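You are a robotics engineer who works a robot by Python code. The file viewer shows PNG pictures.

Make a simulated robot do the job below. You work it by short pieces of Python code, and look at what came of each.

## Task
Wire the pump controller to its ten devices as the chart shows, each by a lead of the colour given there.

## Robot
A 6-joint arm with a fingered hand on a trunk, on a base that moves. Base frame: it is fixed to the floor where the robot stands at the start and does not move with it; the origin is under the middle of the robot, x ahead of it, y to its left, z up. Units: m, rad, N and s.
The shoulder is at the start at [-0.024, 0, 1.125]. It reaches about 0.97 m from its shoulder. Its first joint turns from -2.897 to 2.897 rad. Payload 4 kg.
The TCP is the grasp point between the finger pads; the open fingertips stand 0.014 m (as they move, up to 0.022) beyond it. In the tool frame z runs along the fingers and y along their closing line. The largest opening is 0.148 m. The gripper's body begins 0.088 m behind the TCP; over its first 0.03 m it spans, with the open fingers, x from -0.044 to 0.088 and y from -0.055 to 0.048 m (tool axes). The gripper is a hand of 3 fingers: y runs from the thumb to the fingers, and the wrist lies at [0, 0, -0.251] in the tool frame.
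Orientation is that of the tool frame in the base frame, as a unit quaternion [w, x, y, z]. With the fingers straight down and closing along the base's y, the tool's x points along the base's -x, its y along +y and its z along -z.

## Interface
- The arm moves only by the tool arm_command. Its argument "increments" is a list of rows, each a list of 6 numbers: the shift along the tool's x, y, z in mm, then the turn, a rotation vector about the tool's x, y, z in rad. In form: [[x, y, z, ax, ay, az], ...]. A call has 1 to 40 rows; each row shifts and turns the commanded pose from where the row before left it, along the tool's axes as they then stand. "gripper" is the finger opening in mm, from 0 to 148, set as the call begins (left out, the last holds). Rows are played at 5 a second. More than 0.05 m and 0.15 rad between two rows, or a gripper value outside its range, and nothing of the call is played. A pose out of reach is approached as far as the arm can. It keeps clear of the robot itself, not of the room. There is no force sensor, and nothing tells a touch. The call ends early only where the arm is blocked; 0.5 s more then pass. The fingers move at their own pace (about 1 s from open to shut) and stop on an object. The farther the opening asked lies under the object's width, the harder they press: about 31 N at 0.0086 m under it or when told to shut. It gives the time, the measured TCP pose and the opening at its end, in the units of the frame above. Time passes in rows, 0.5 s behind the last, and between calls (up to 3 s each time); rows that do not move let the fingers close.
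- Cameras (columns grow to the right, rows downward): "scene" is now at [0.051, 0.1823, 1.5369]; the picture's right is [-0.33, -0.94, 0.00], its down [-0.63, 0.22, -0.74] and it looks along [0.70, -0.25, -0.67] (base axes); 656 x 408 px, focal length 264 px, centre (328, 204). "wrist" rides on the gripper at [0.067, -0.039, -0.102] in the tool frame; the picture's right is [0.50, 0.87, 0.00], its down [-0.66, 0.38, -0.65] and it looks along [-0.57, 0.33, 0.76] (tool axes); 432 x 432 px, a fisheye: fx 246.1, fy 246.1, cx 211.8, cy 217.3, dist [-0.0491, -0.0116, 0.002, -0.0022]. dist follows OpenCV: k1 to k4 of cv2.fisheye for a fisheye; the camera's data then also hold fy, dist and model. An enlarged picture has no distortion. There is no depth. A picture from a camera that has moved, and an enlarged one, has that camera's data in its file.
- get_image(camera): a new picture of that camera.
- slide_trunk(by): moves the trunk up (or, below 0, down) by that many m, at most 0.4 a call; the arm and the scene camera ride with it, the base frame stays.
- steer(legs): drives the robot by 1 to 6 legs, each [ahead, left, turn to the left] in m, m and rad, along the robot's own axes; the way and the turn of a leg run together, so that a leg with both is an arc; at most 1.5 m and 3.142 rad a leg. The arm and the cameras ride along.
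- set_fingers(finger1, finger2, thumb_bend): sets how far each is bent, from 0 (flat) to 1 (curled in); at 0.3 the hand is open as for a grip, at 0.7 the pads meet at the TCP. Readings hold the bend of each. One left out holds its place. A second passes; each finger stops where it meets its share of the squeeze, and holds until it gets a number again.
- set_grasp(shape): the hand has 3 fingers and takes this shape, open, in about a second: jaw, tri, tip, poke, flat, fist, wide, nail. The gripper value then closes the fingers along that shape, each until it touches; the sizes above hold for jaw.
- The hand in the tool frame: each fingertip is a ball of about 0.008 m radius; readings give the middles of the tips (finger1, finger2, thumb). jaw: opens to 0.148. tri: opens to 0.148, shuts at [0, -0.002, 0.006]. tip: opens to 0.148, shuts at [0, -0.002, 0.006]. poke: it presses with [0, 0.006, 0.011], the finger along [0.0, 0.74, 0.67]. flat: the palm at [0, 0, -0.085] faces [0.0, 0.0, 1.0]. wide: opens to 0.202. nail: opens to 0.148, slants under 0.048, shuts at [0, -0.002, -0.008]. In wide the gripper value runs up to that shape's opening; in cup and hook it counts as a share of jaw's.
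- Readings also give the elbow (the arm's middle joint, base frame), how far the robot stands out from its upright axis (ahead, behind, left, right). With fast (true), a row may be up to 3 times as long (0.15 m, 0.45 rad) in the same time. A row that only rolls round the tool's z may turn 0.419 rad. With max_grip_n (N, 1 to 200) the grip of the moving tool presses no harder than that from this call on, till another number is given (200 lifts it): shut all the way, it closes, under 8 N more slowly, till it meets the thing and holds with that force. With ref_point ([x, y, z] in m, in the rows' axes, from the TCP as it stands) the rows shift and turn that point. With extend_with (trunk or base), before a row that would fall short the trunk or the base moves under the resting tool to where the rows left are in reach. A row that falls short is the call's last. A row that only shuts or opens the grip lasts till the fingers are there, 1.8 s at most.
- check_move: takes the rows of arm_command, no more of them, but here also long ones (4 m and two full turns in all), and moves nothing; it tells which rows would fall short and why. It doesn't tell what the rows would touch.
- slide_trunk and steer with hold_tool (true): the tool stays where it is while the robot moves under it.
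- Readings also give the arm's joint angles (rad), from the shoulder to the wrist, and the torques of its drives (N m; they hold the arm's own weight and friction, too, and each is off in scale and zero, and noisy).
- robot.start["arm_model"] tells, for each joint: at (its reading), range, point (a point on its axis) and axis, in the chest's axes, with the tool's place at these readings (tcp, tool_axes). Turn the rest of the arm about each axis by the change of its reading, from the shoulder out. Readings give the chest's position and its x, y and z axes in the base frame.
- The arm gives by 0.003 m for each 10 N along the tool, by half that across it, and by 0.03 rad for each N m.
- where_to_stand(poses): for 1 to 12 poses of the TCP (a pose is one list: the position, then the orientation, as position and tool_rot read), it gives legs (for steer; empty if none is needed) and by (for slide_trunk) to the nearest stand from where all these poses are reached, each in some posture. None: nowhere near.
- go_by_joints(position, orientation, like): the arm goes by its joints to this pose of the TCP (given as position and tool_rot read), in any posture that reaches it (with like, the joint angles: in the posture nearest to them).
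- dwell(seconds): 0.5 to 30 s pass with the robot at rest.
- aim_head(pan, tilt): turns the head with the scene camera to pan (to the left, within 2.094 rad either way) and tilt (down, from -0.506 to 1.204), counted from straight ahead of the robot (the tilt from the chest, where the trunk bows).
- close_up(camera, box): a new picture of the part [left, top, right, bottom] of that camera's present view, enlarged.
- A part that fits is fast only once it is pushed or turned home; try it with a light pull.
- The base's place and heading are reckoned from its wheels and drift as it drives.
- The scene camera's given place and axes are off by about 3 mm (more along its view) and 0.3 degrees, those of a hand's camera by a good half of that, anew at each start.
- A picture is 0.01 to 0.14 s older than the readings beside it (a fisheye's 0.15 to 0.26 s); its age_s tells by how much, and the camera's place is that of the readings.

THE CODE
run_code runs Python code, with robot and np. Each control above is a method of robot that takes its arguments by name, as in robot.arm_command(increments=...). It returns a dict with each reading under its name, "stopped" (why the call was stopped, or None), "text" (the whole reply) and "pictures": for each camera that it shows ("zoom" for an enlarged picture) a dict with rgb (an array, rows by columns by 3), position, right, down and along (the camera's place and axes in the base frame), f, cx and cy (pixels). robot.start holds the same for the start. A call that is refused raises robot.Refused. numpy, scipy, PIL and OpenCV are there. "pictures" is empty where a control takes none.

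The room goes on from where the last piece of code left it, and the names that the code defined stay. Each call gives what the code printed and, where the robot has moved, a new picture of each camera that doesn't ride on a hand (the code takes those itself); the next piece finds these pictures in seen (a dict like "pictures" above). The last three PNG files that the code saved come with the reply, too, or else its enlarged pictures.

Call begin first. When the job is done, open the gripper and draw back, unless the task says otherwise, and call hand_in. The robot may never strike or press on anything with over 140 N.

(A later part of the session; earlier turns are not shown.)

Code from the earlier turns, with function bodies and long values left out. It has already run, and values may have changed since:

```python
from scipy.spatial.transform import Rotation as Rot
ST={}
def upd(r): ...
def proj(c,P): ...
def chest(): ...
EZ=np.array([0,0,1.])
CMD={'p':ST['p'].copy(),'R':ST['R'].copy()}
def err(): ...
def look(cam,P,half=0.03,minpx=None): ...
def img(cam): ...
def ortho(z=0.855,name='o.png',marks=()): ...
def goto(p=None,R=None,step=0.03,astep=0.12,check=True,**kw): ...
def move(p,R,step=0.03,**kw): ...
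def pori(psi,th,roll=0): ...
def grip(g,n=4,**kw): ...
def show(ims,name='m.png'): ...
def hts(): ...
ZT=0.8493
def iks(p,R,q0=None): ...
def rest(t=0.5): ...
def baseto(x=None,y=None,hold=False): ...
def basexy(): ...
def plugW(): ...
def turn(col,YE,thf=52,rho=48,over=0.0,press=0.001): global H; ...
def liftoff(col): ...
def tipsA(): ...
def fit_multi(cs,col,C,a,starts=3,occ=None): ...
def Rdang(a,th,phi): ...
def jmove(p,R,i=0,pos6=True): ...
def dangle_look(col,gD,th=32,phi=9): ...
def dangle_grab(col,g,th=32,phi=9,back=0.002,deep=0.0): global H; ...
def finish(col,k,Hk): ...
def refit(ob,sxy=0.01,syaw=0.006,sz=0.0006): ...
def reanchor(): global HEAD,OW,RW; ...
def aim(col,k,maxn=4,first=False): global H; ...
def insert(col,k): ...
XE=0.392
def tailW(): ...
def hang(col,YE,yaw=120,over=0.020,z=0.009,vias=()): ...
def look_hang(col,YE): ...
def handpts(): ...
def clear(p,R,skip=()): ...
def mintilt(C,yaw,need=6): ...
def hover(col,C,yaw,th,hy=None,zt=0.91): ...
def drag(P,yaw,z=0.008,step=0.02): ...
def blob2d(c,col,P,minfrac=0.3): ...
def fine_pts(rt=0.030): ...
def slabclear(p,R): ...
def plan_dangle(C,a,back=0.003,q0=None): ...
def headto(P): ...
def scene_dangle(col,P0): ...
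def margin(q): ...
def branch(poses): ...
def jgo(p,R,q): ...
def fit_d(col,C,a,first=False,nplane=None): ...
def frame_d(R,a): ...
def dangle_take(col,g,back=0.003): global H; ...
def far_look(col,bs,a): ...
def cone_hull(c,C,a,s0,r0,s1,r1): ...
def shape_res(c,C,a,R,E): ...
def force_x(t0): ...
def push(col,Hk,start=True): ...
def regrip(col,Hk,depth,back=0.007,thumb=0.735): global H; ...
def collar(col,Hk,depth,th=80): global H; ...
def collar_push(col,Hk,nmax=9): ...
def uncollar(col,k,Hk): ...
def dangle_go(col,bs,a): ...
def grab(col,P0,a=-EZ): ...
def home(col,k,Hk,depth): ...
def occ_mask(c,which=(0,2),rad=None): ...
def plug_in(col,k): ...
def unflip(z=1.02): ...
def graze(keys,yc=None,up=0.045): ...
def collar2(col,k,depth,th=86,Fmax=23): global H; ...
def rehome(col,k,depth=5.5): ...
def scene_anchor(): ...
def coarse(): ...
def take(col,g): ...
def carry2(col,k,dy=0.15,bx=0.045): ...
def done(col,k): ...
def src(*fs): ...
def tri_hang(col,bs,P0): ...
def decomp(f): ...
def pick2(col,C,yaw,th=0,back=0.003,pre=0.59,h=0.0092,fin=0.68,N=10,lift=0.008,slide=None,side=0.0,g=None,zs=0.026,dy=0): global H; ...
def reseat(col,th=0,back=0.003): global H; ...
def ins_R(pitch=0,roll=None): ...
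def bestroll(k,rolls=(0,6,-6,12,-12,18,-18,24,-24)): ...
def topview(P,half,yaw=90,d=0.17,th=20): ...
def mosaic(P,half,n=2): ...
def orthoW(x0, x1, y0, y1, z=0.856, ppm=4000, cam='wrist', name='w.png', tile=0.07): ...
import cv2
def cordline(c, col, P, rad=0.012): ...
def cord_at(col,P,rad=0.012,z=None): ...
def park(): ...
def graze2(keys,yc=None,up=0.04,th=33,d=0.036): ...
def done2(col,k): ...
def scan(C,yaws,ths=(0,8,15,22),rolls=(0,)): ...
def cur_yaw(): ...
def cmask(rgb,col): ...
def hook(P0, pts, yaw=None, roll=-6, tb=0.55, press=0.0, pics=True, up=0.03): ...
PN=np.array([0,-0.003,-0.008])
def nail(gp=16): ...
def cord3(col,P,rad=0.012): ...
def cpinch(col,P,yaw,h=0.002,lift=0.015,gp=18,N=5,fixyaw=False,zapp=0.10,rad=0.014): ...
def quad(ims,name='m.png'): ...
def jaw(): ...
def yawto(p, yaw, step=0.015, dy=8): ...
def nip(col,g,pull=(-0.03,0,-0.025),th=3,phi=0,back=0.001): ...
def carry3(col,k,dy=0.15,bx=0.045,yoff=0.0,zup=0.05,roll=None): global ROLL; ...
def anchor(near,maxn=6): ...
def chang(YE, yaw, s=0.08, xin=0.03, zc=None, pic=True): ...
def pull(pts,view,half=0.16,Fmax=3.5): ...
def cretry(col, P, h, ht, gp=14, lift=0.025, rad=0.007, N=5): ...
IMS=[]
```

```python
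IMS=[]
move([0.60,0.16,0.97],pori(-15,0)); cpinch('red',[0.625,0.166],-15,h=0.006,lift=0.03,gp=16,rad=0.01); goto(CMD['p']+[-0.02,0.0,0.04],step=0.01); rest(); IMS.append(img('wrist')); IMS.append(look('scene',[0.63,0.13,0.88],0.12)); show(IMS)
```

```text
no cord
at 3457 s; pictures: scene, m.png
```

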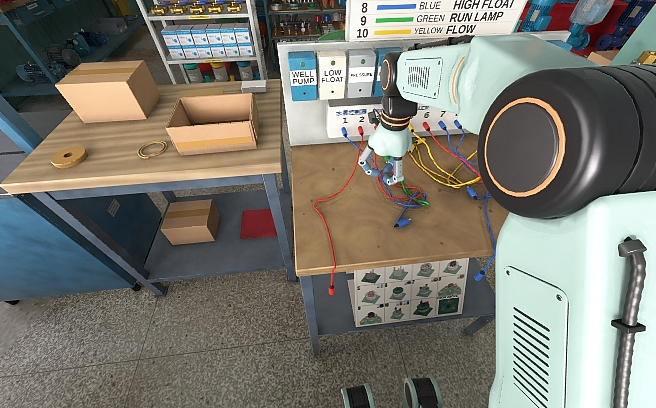

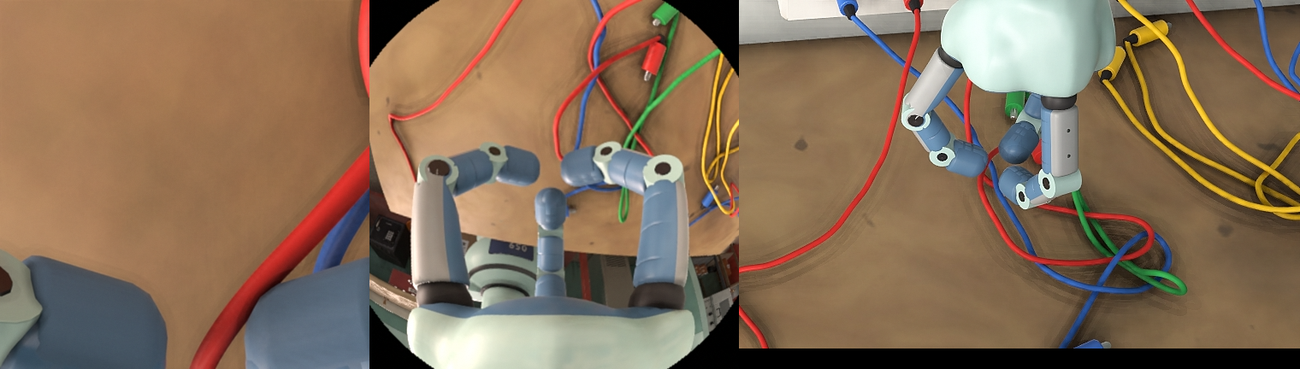

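```python
def cord_stereo(col,P,R,rad=0.016,b=0.02,up=0.04):
    P=np.array(P,float); Ls=[]
    for sgn in (1,-1):
        goto(P+[0,0,up]-R[:,0]*0.022+R[:,1]*(0.012+b*sgn)-R@PN,R,step=0.015); rest(); c=look('wrist',P,0.035); L=cordline(c,col,P,rad)
        im=c['rgb'].copy(); IMS.append(im)
        if L is None: print(' no cord in view',sgn); return None
        cv2.line(im,tuple((L['uv']-L['e']*40).astype(int)),tuple((L['uv']+L['e']*40).astype(int)),(255,255,255),1); Ls.append(L)
        if sgn==1: P=L['o']+L['d']*np.clip(0.0042/L['w'],*sorted([(P[2]+0.012-L['o'][2])/L['d'][2],(max(ZT+0.002,P[2]-0.012)-L['o'][2])/L['d'][2]]))
    A,B=Ls; Q=B['o']+B['d']*((A['o']-B['o'])@A['n'])/(B['d']@A['n']); t=np.cross(B['n'],EZ); t/=np.linalg.norm(t)
    if Q[2]<ZT+0.002: Q=B['o']+B['d']*(ZT+0.002-B['o'][2])/B['d'][2]
    print(' stereo',np.round(Q,4),'h %.1f'%((Q[2]-ZT)*1e3),'yaw %.0f'%np.degrees(np.arctan2(t[1],t[0])),'dia %.2f %.2f'%(A['w']*np.linalg.norm(Q-A['o'])*1e3,B['w']*np.linalg.norm(Q-B['o'])*1e3)); return Q,t
def cp2(col,P,yaw,h=0.003,gp=15,lift=0.025,rad=0.016,fixyaw=False,b=0.02):
    P=np.array([P[0],P[1],ZT+h]); R=pori(yaw,0); nail(gp)
    if CMD['p'][2]<0.93 and np.linalg.norm(CMD['p'][:2]-P[:2])>0.05: goto([CMD['p'][0],CMD['p'][1],0.96])
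    if np.linalg.norm(CMD['p'][:2]-P[:2])>0.05 or Rot.from_matrix(CMD['R'].T@R).magnitude()>0.3: move(P+[0,0,0.10]-R[:,0]*0.02-R@PN,R)
    o=cord_stereo(col,P,R,rad,b)
    if o is None: return False
    Q,t=o; y=np.degrees(np.arctan2(t[1],t[0])); y=y+180*round((yaw-y)/180)
    if not fixyaw: R=pori(yaw+np.clip(y-yaw,-20,20),0)
    h=Q[2]-ZT; goto(Q+[0,0,0.025]-R@PN,R,step=0.012); cretry(col,Q,h,max(0.0083,h-0.0008),gp=gp,lift=lift); return True
IMS=[]
cp2('red',[0.620,0.157],-12,h=0.016); IMS.append(img('wrist')); show(IMS)
```

```text
stereo [0.6267 0.1567 0.8865] h 37.2 yaw -19 dia 4.48 4.08
 cord [0.6273 0.1578 0.8865] yaw -20 dia 3.83
 down [0.1 1.2 2.5] [38.9 39.  39.4]
 shut [37.1 37.2 37.2]
at 3469 s; pictures: scene, m.png
```

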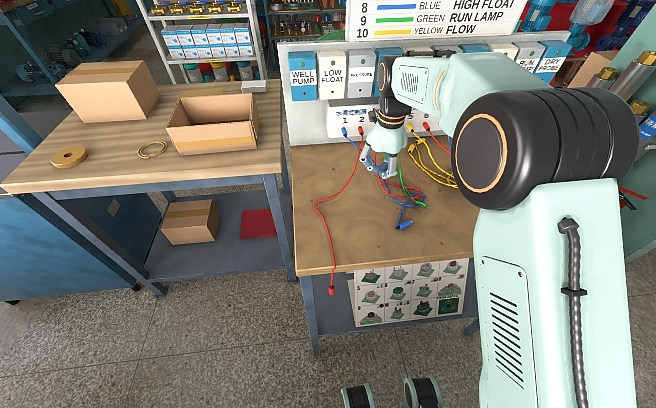

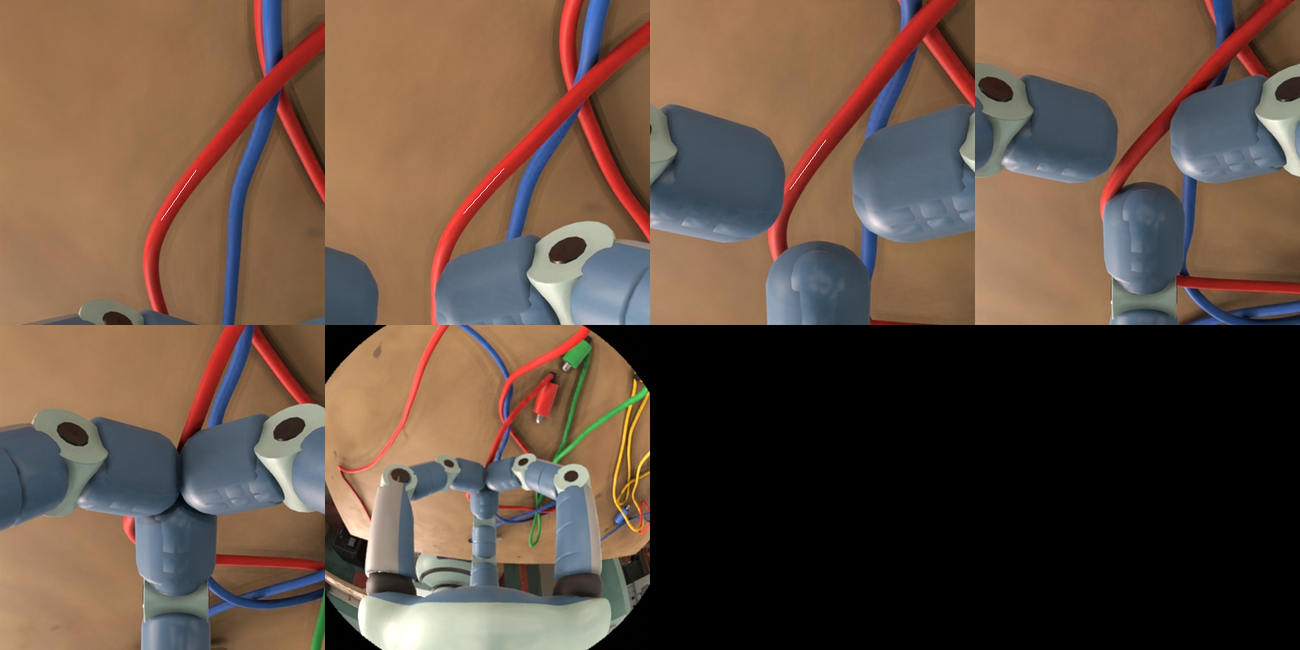

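```python
IMS=[]
goto(CMD['p']+[-0.03,0.0,0.04],step=0.01); rest(); IMS.append(img('wrist')); IMS.append(look('scene',[0.62,0.13,0.89],0.13)); quad(IMS)
```

```text
at 3471 s; pictures: scene, m.png
```

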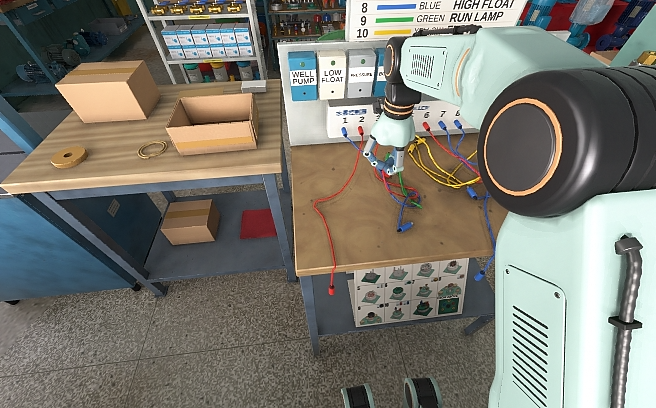

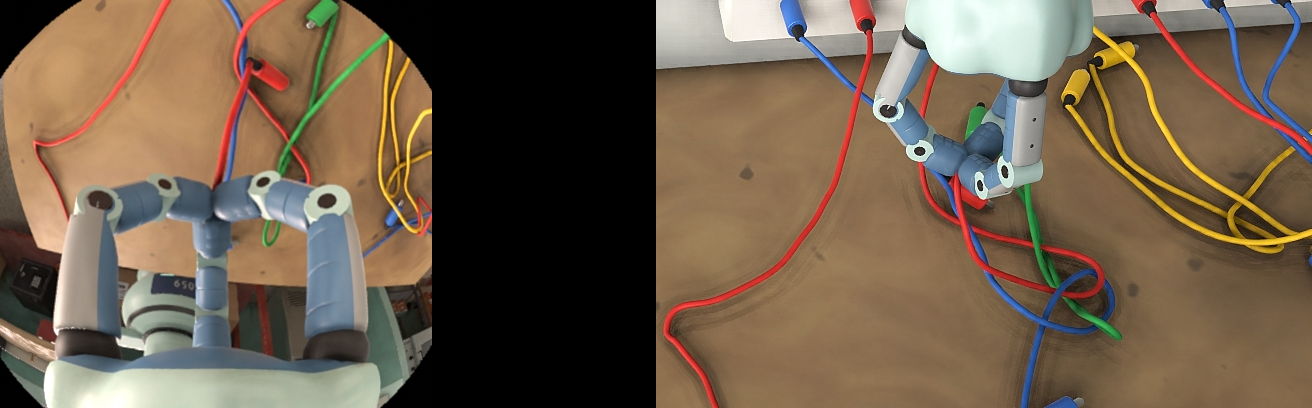

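```python
IMS=[]
yawto([0.58,0.15,0.99],20); yawto([0.52,0.14,0.985],120); IMS.append(look('scene',[0.55,0.12,0.89],0.14))
chang(0.125,175,s=0.09,xin=0.025,zc=0.975); quad(IMS)
```

```text
at 3495 s; pictures: scene, m.png
```

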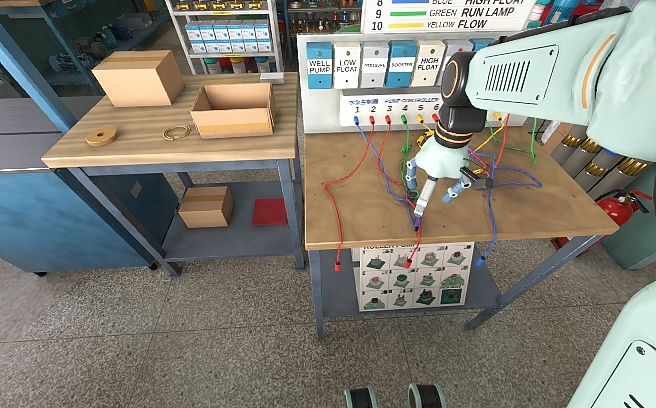

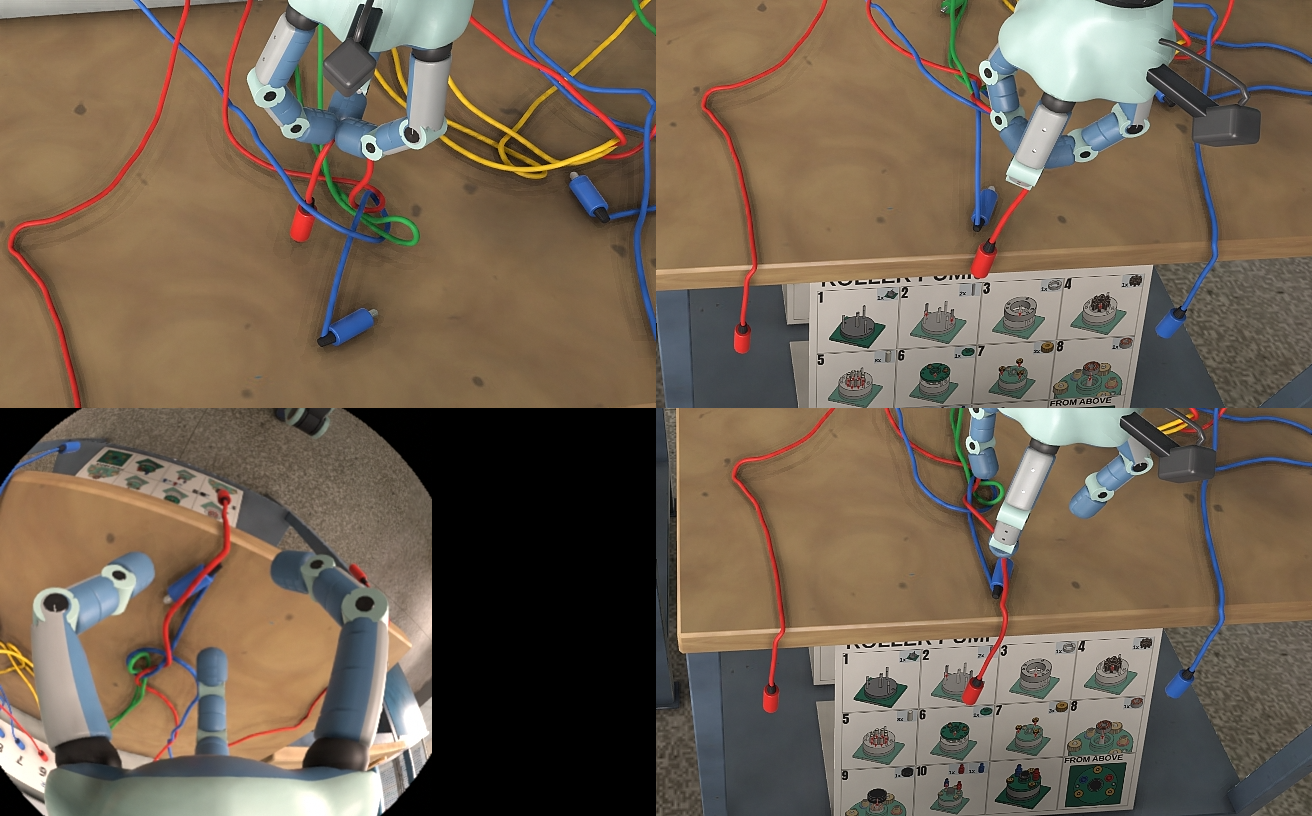

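```python
IMS=[]
print(basexy(), CMD['p'], np.round(ST['q'],2), chest()[0])
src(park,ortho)
R=pori(10,10)
goto([0.47,0.10,1.0])
move([0.55,0.03,1.0],R); rest()
o=orthoW(0.39,0.81,-0.16,0.26,ppm=2600)
```

```text
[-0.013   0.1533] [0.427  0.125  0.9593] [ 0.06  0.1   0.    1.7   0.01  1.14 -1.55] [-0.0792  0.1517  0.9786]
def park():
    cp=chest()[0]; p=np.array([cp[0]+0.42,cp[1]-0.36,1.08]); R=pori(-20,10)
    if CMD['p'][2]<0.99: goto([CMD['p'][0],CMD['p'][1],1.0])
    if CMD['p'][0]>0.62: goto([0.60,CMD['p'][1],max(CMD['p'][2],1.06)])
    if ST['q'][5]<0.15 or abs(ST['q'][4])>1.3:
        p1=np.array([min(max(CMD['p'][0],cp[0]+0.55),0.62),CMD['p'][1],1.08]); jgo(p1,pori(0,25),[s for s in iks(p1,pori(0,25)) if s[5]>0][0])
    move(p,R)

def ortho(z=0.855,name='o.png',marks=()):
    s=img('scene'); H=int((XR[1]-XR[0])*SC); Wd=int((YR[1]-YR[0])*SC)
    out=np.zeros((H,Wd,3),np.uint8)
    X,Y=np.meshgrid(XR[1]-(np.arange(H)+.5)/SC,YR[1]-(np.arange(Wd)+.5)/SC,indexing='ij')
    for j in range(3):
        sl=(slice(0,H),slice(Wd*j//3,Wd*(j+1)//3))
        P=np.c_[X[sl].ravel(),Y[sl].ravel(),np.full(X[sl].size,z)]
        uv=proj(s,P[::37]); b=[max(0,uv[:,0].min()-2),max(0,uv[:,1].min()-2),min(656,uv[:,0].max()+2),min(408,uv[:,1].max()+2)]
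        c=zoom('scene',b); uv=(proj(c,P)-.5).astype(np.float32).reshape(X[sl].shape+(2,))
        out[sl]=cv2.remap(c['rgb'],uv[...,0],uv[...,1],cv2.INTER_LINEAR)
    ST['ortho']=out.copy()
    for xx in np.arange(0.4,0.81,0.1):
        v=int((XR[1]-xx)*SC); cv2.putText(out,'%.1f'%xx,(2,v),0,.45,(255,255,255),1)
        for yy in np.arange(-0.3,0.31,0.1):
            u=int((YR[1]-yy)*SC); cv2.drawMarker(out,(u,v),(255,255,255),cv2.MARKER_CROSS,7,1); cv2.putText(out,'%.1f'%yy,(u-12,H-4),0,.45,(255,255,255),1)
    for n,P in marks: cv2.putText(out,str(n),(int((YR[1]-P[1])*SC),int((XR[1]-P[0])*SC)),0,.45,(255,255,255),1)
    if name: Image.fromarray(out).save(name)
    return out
at 3507 s; pictures: scene, w.png
```

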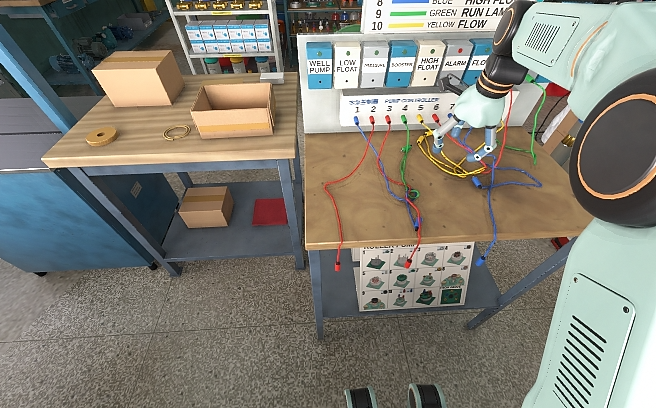

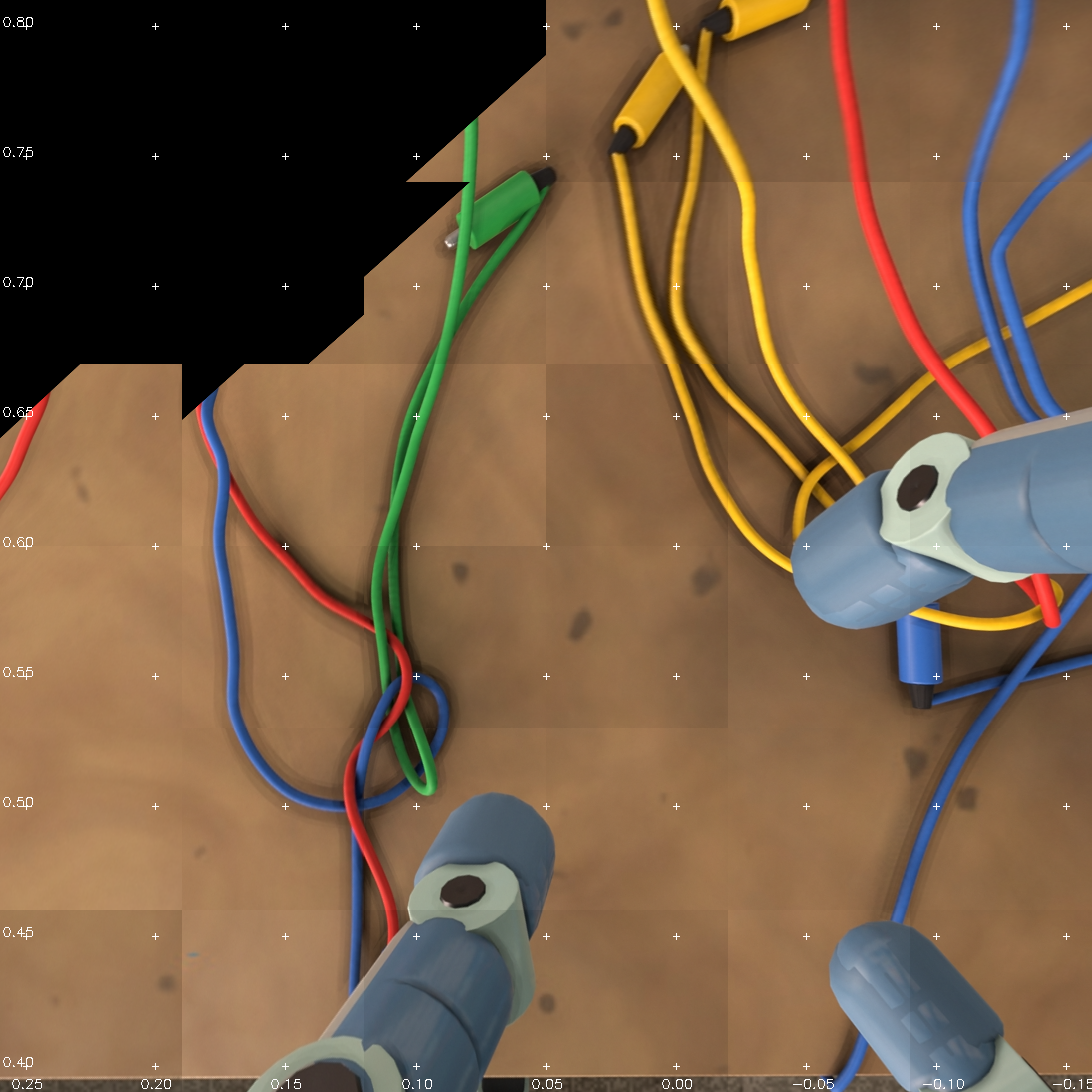

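```python
IMS=[]
goto([0.55,0.11,0.985]); rest()
IMS.append(look('wrist',[0.535,0.11,0.856],0.05))
IMS.append(look('wrist',[0.62,0.11,0.86],0.06))
IMS.append(look('scene',[0.535,0.11,0.856],0.07))
IMS.append(look('scene',[0.68,0.09,0.88],0.1))
quad(IMS)
```

```text
at 3510 s; pictures: scene, m.png
```

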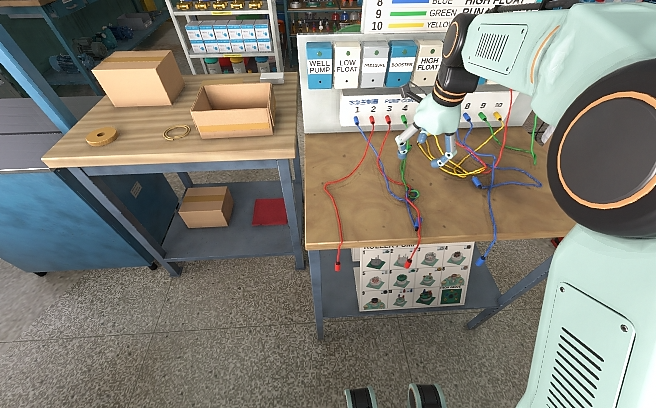

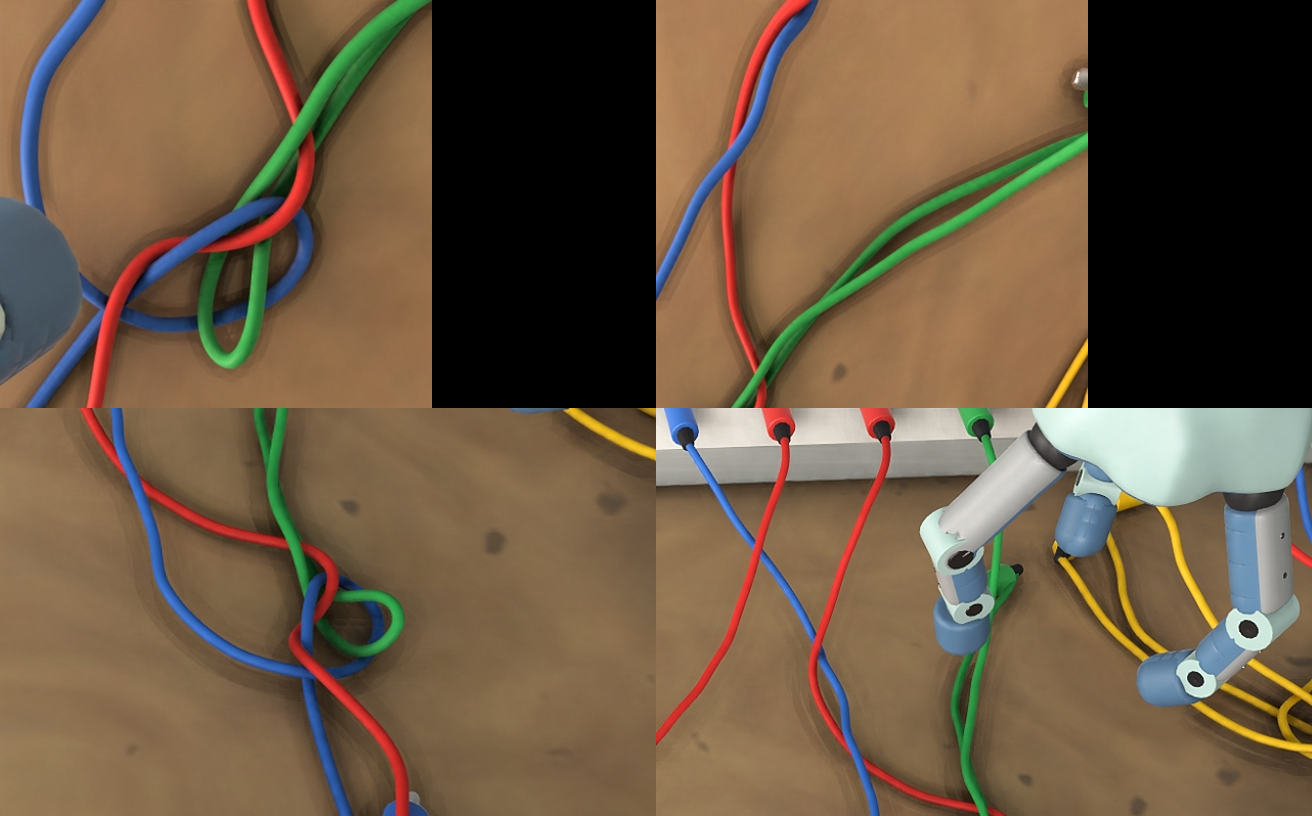

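```python
IMS=[]
nail(16); R=pori(-10,0); P=np.array([0.655,0.092,ZT+0.006])
print(PN, np.round(R,2))
baseto(0.03,0.2,hold=True)
CS=[]
for dy in (0.035,-0.02):
    p=P+[-0.025,dy,0.06]-R@PN; print(clear(p,R)); goto(p,R); rest(); c=look('wrist',P,0.06); CS.append(c); im=c['rgb'].copy()
    for x in (0.62,0.64,0.66,0.68,0.70):
        for y in (0.07,0.09,0.11):
            u=proj(c,np.array([[x,y,ZT+0.002]]))[0]; cv2.drawMarker(im,tuple(u.astype(int)),(255,255,255),cv2.MARKER_CROSS,5)
    IMS.append(im); print(c['position'])
quad(IMS)
```

```text
[ 0.    -0.003 -0.008] [[ 0.98 -0.17  0.  ]
 [-0.17 -0.98  0.  ]
 [ 0.    0.   -1.  ]]
(np.float64(59.1), 3)
[0.7041 0.1496 1.0109]
(np.float64(58.1), 4)
[0.705  0.095  1.0108]
at 3522 s; pictures: scene, m.png
```

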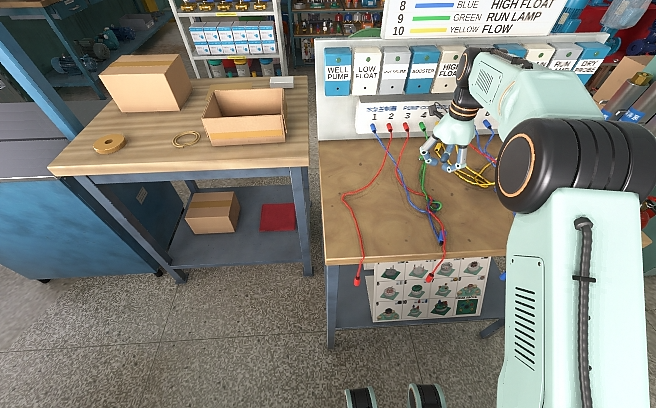

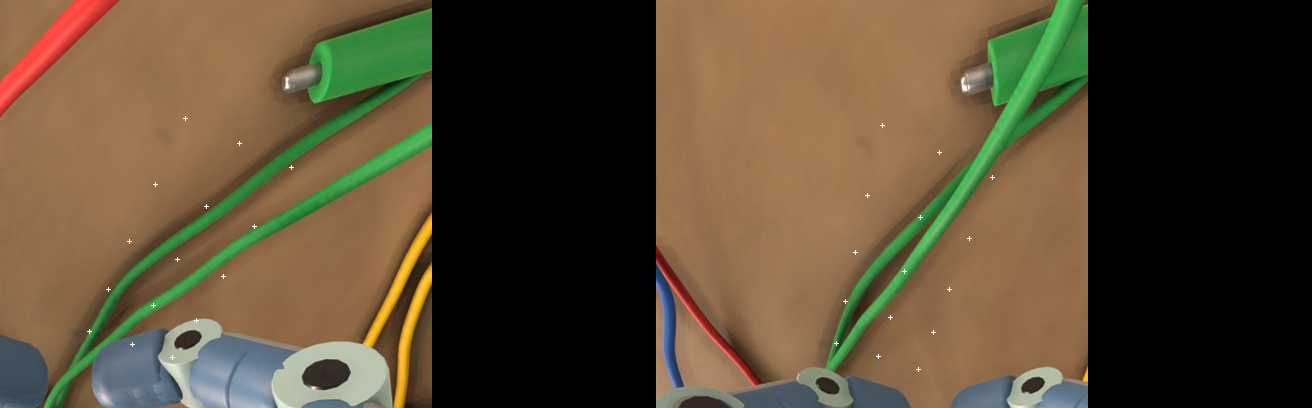

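```python
def runs(c,col,X,y0,y1,z):
    ys=np.arange(y0,y1,0.0002); uv=proj(c,np.c_[np.full(len(ys),X),ys,np.full(len(ys),z)]); m=cmask(c['rgb'],col)
    ok=(uv[:,0]>0)&(uv[:,0]<m.shape[1]-1)&(uv[:,1]>0)&(uv[:,1]<m.shape[0]-1); v=np.zeros(len(ys),bool); v[ok]=m[uv[ok,1].astype(int),uv[ok,0].astype(int)]>0
    d=np.diff(np.r_[0,v.astype(int),0]); return [(round(ys[a:b].mean(),4),round((b-a)*0.2,1)) for a,b in zip(np.where(d==1)[0],np.where(d==-1)[0]) if b-a>5]
for X in (0.64,0.65,0.66,0.67,0.68,0.69):
    print(X,[runs(c,'green',X,0.05,0.13,ZT+0.002) for c in CS])
IMS=[]
baseto(0.05,None,hold=True)
goto([0.60,0.07,0.96]); yawto([0.62,0.06,0.96],155)
R=CMD['R']
for p in ([0.668,0.045,ZT+0.016],[0.668,0.095,ZT+0.008]):
    p=np.array(p)-R@PN; print(clear(p,R),[np.round(s,2) for s in iks(p,R)][:2])
print(np.round(ST['q'],2))
```

```text
0.64 [[(np.float64(0.0897), np.float64(6.4)), (np.float64(0.1063), np.float64(4.4))], [(np.float64(0.0979), np.float64(5.6)), (np.float64(0.1071), np.float64(4.4))]]
0.65 [[(np.float64(0.0832), np.float64(5.8)), (np.float64(0.1031), np.float64(5.2))], [(np.float64(0.0931), np.float64(5.2)), (np.float64(0.1044), np.float64(4.6))]]
0.66 [[(np.float64(0.0776), np.float64(5.8)), (np.float64(0.0979), np.float64(5.6))], [(np.float64(0.0892), np.float64(5.4)), (np.float64(0.0999), np.float64(5.2))]]
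0.67 [[(np.float64(0.0727), np.float64(6.0)), (np.float64(0.0917), np.float64(5.2))], [(np.float64(0.086), np.float64(5.4)), (np.float64(0.0944), np.float64(5.0))]]
0.68 [[(np.float64(0.0658), np.float64(7.0)), (np.float64(0.0852), np.float64(5.0))], [(np.float64(0.0823), np.float64(6.0)), (np.float64(0.0887), np.float64(5.2))]]
0.69 [[(np.float64(0.0579), np.float64(7.2)), (np.float64(0.0796), np.float64(5.4))], [(np.float64(0.0807), np.float64(9.6))]]
(np.float64(21.9), 5) [array([ 0.24,  0.75,  0.  ,  0.87,  0.05,  1.32, -1.38])]
(np.float64(20.6), 4) [array([ 0.16,  0.72,  0.  ,  0.95,  0.03,  1.26, -1.3 ])]
[ 0.24  0.52  0.    1.01  0.05  1.41 -1.39]
at 3530 s; pictures: scene
```

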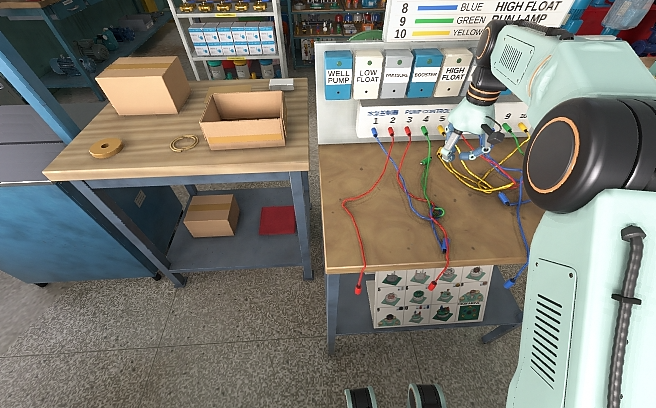

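```python
IMS=[]
R=pori(155,0); nail(14)
goto(np.array([0.655,0.045,ZT+0.06])-R@PN,R,step=0.015)
goto(np.array([0.655,0.045,ZT+0.021])-R@PN,R,step=0.01); rest(); IMS.append(look('wrist',[0.66,0.07,ZT+0.01],0.06))
goto(np.array([0.660,0.075,ZT+0.021])-R@PN,R,step=0.008); rest(); IMS.append(look('wrist',[0.66,0.09,ZT+0.01],0.06))
goto(np.array([0.662,0.098,ZT+0.021])-R@PN,R,step=0.008); rest(); IMS.append(look('wrist',[0.66,0.10,ZT+0.01],0.06)); print(hts())
IMS.append(look('scene',[0.66,0.10,ZT+0.02],0.09))
quad(IMS)
```

```text
[21.  21.2 21.4]
at 3540 s; pictures: scene, m.png
```

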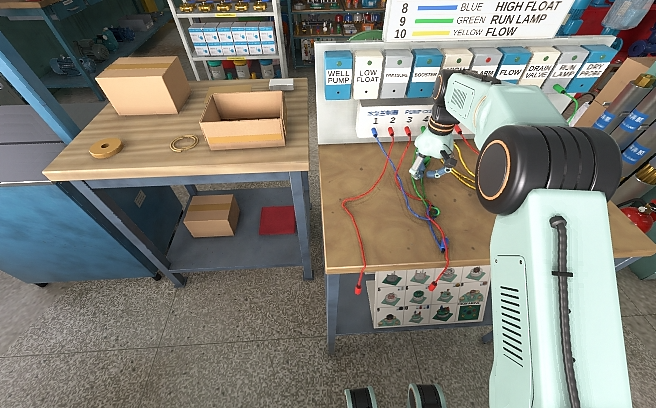

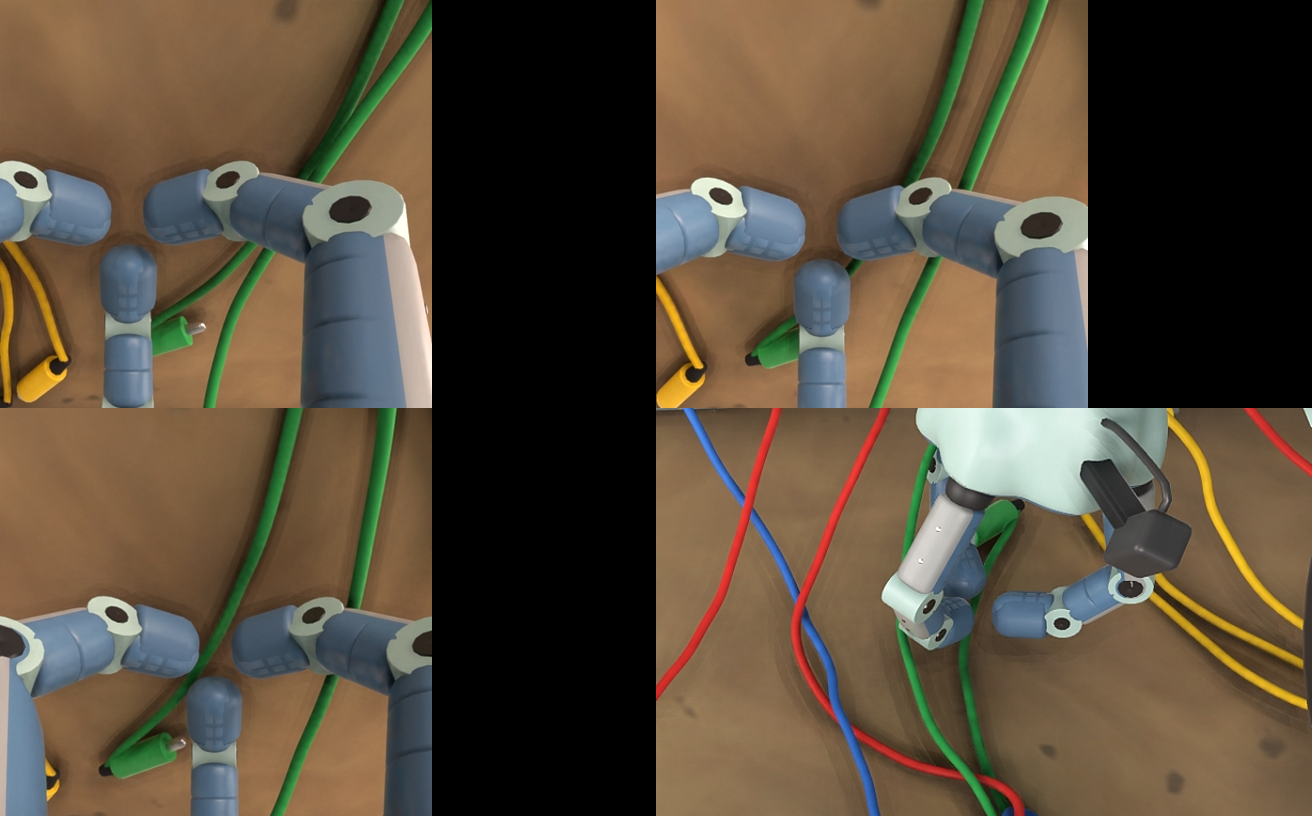

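```python
IMS=[]
cretry('green',[0.661,0.099],0.006,0.0083,gp=14,lift=0.03,rad=0.006)
IMS.append(look('scene',[0.66,0.10,ZT+0.02],0.09))
quad(IMS)
```

```text
cord [0.6619 0.1006 0.8553] yaw 161 dia 3.86
 down [ 0.8 -0.4  0.2] [8.3 8.2 7.9]
 shut [8.6 8.5 7.8]
at 3548 s; pictures: scene, m.png
```

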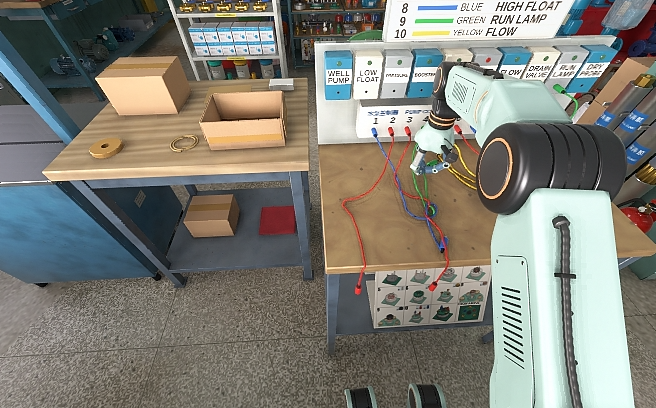

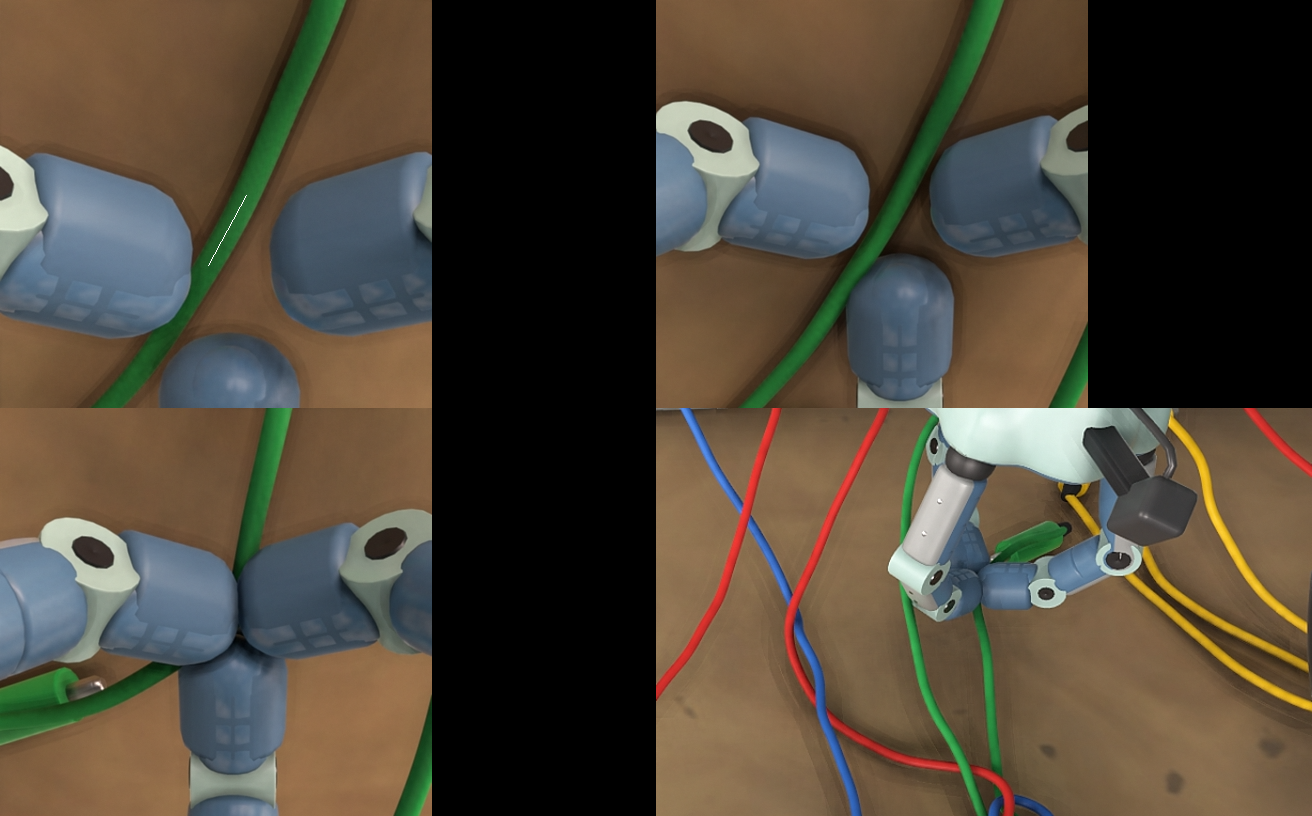

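```python
IMS=[]
pull([(0.645,0.07,0.93,140),(0.62,0.035,0.98,110),(0.59,-0.005,1.005,70)],[0.58,0.08,0.89],half=0.15)
IMS.append(img('wrist'))
quad(IMS)
```

```text
(0.645, 0.07, 0.93, 140) [-0.4 -0.2 -1. ]
(0.62, 0.035, 0.98, 110) [ 0.1 -0.  -0.7]
(0.59, -0.005, 1.005, 70) [-0.1 -0.1  0.1]
at 3555 s; pictures: scene, m.png
```

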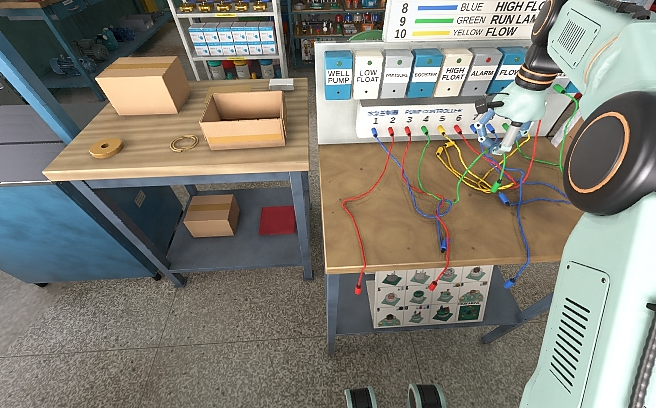

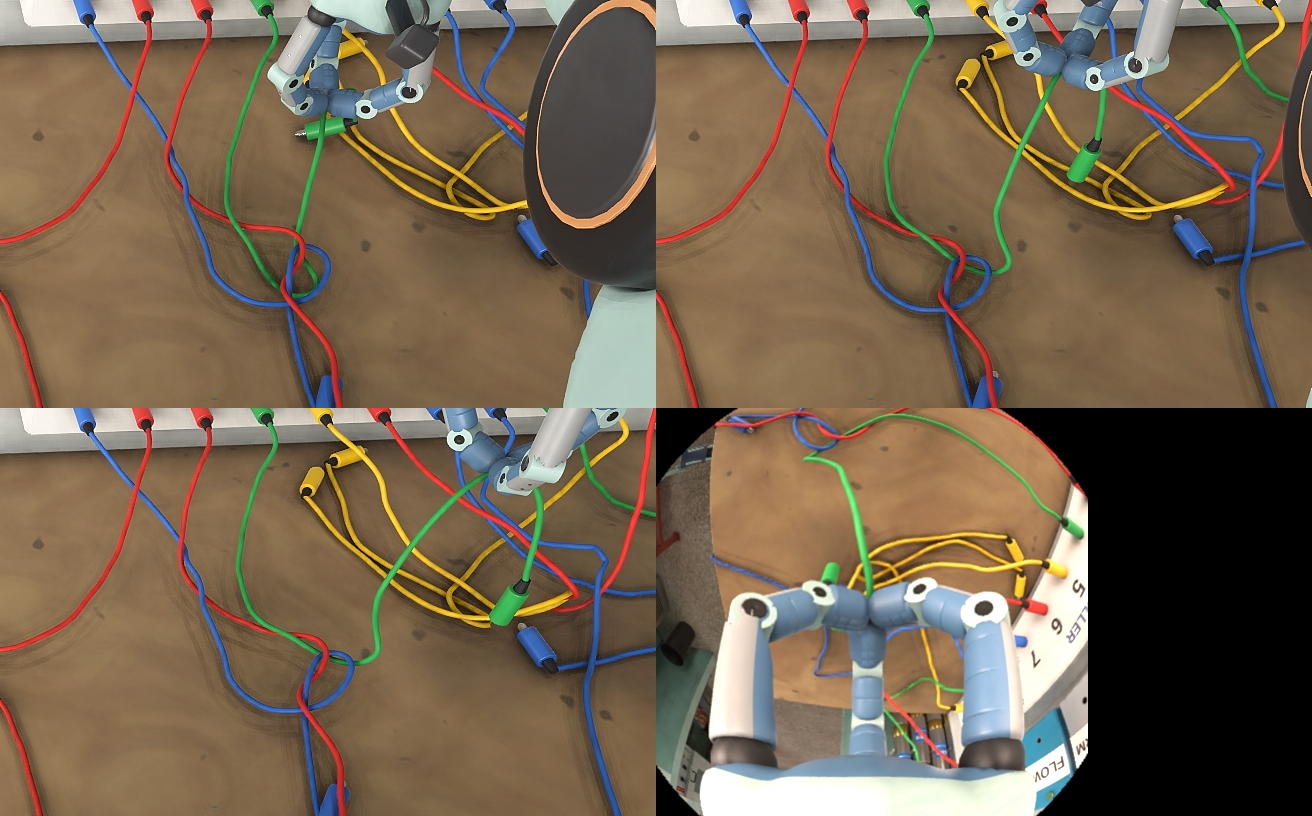

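```python
IMS=[]
yawto([0.54,0.02,0.995],30)
chang(0.045,-10,s=0.085,xin=0.03)
quad(IMS)
```

```text
at 3576 s; pictures: scene, m.png
```

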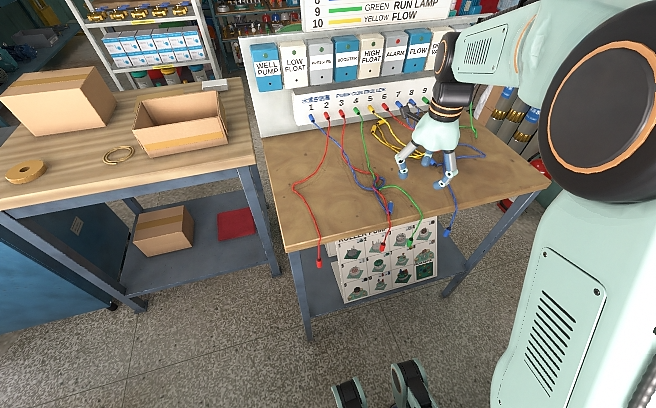

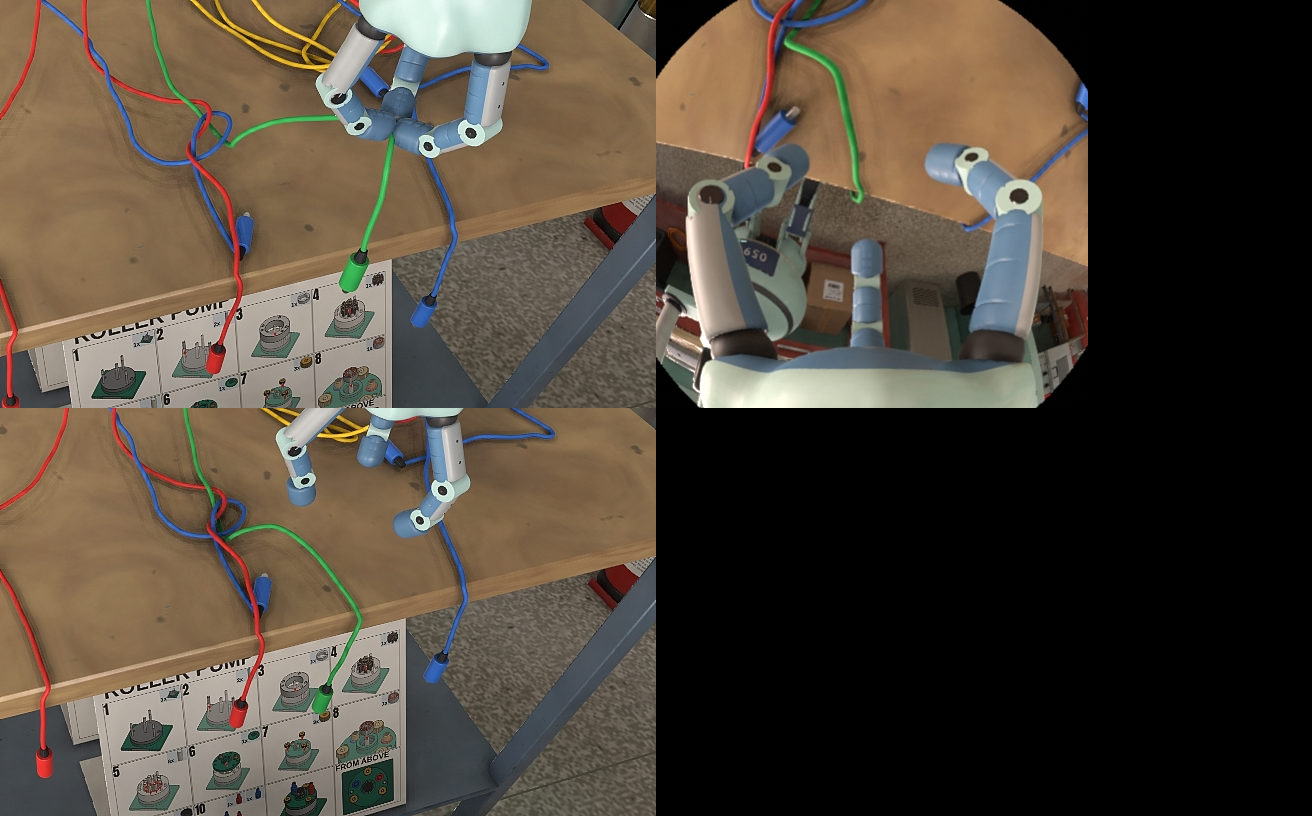

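```python
IMS=[]
goto([0.47,0.08,1.0]); move([0.47,0.14,1.0],pori(10,10)); grip(100); rest()
o=orthoW(0.37,0.65,0.0,0.28,ppm=3500)
```

```text
at 3580 s; pictures: scene, w.png
```

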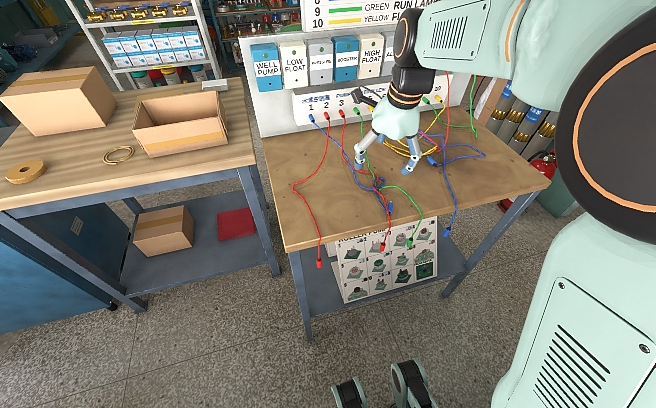

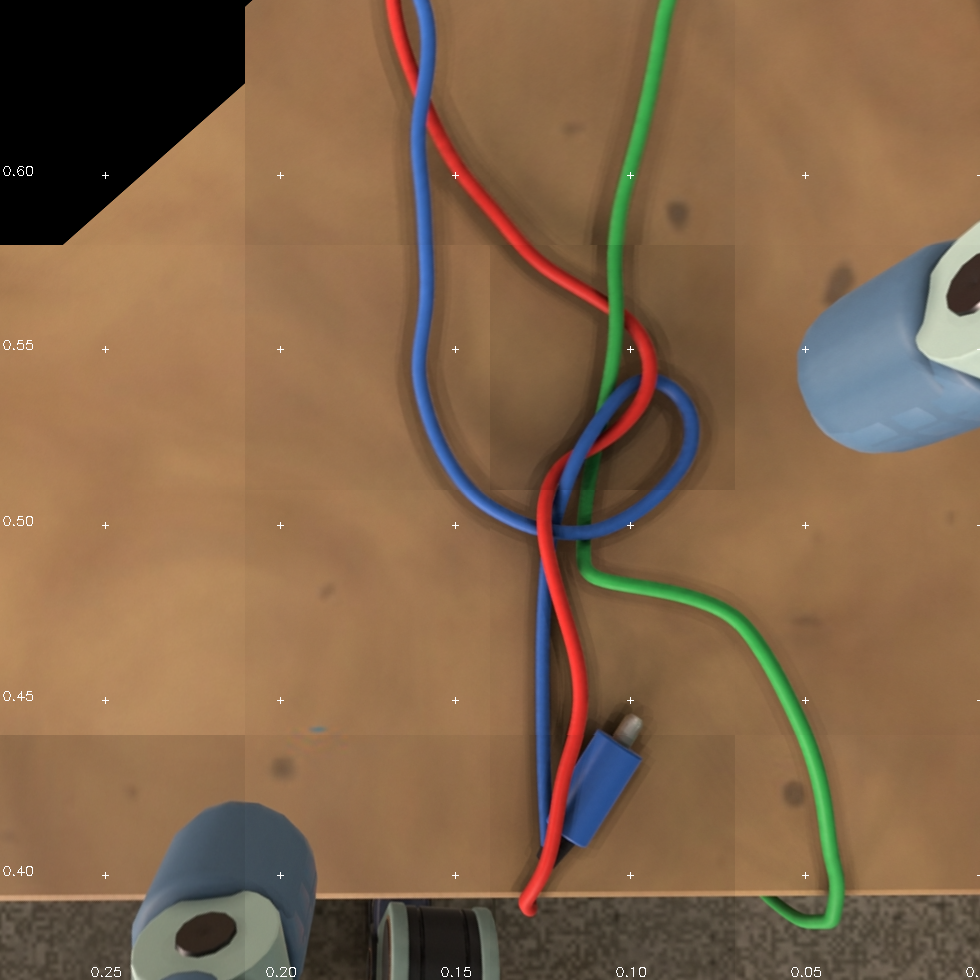

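```python
IMS=[]
def prep(col,Y,z=0.77,dyb=0.19,bx=-0.105):
    jaw()
    if CMD['p'][2]<0.97: goto([CMD['p'][0],CMD['p'][1],0.98])
    by=float(np.clip(Y+dyb,-0.2,0.5)); b=basexy()
    goto([0.45,float(np.clip(Y-0.04,b[1]-0.35,b[1]+0.1)),max(1.0,CMD['p'][2])])
    baseto(bx,by,hold=True); b=basexy()
    if abs(b[0]-bx)+abs(b[1]-by)>0.03: baseto(bx,by)
    P0=np.array([XE-0.02,Y,z]); headto(P0); bs=scene_dangle(col,P0)
    if bs is not None:
        bs['P']=bs['o']+bs['d']*((XE-0.025)-bs['o'][0])/bs['d'][0]; print(basexy(),bs['P'])
    IMS.append(look('scene',P0+[0,0,0.04],0.16)); return bs
bs=prep('red',0.14); quad(IMS)
```

```text
[-0.1057  0.3272] [0.367  0.1525 0.7625]
at 3592 s; pictures: scene, m.png
```

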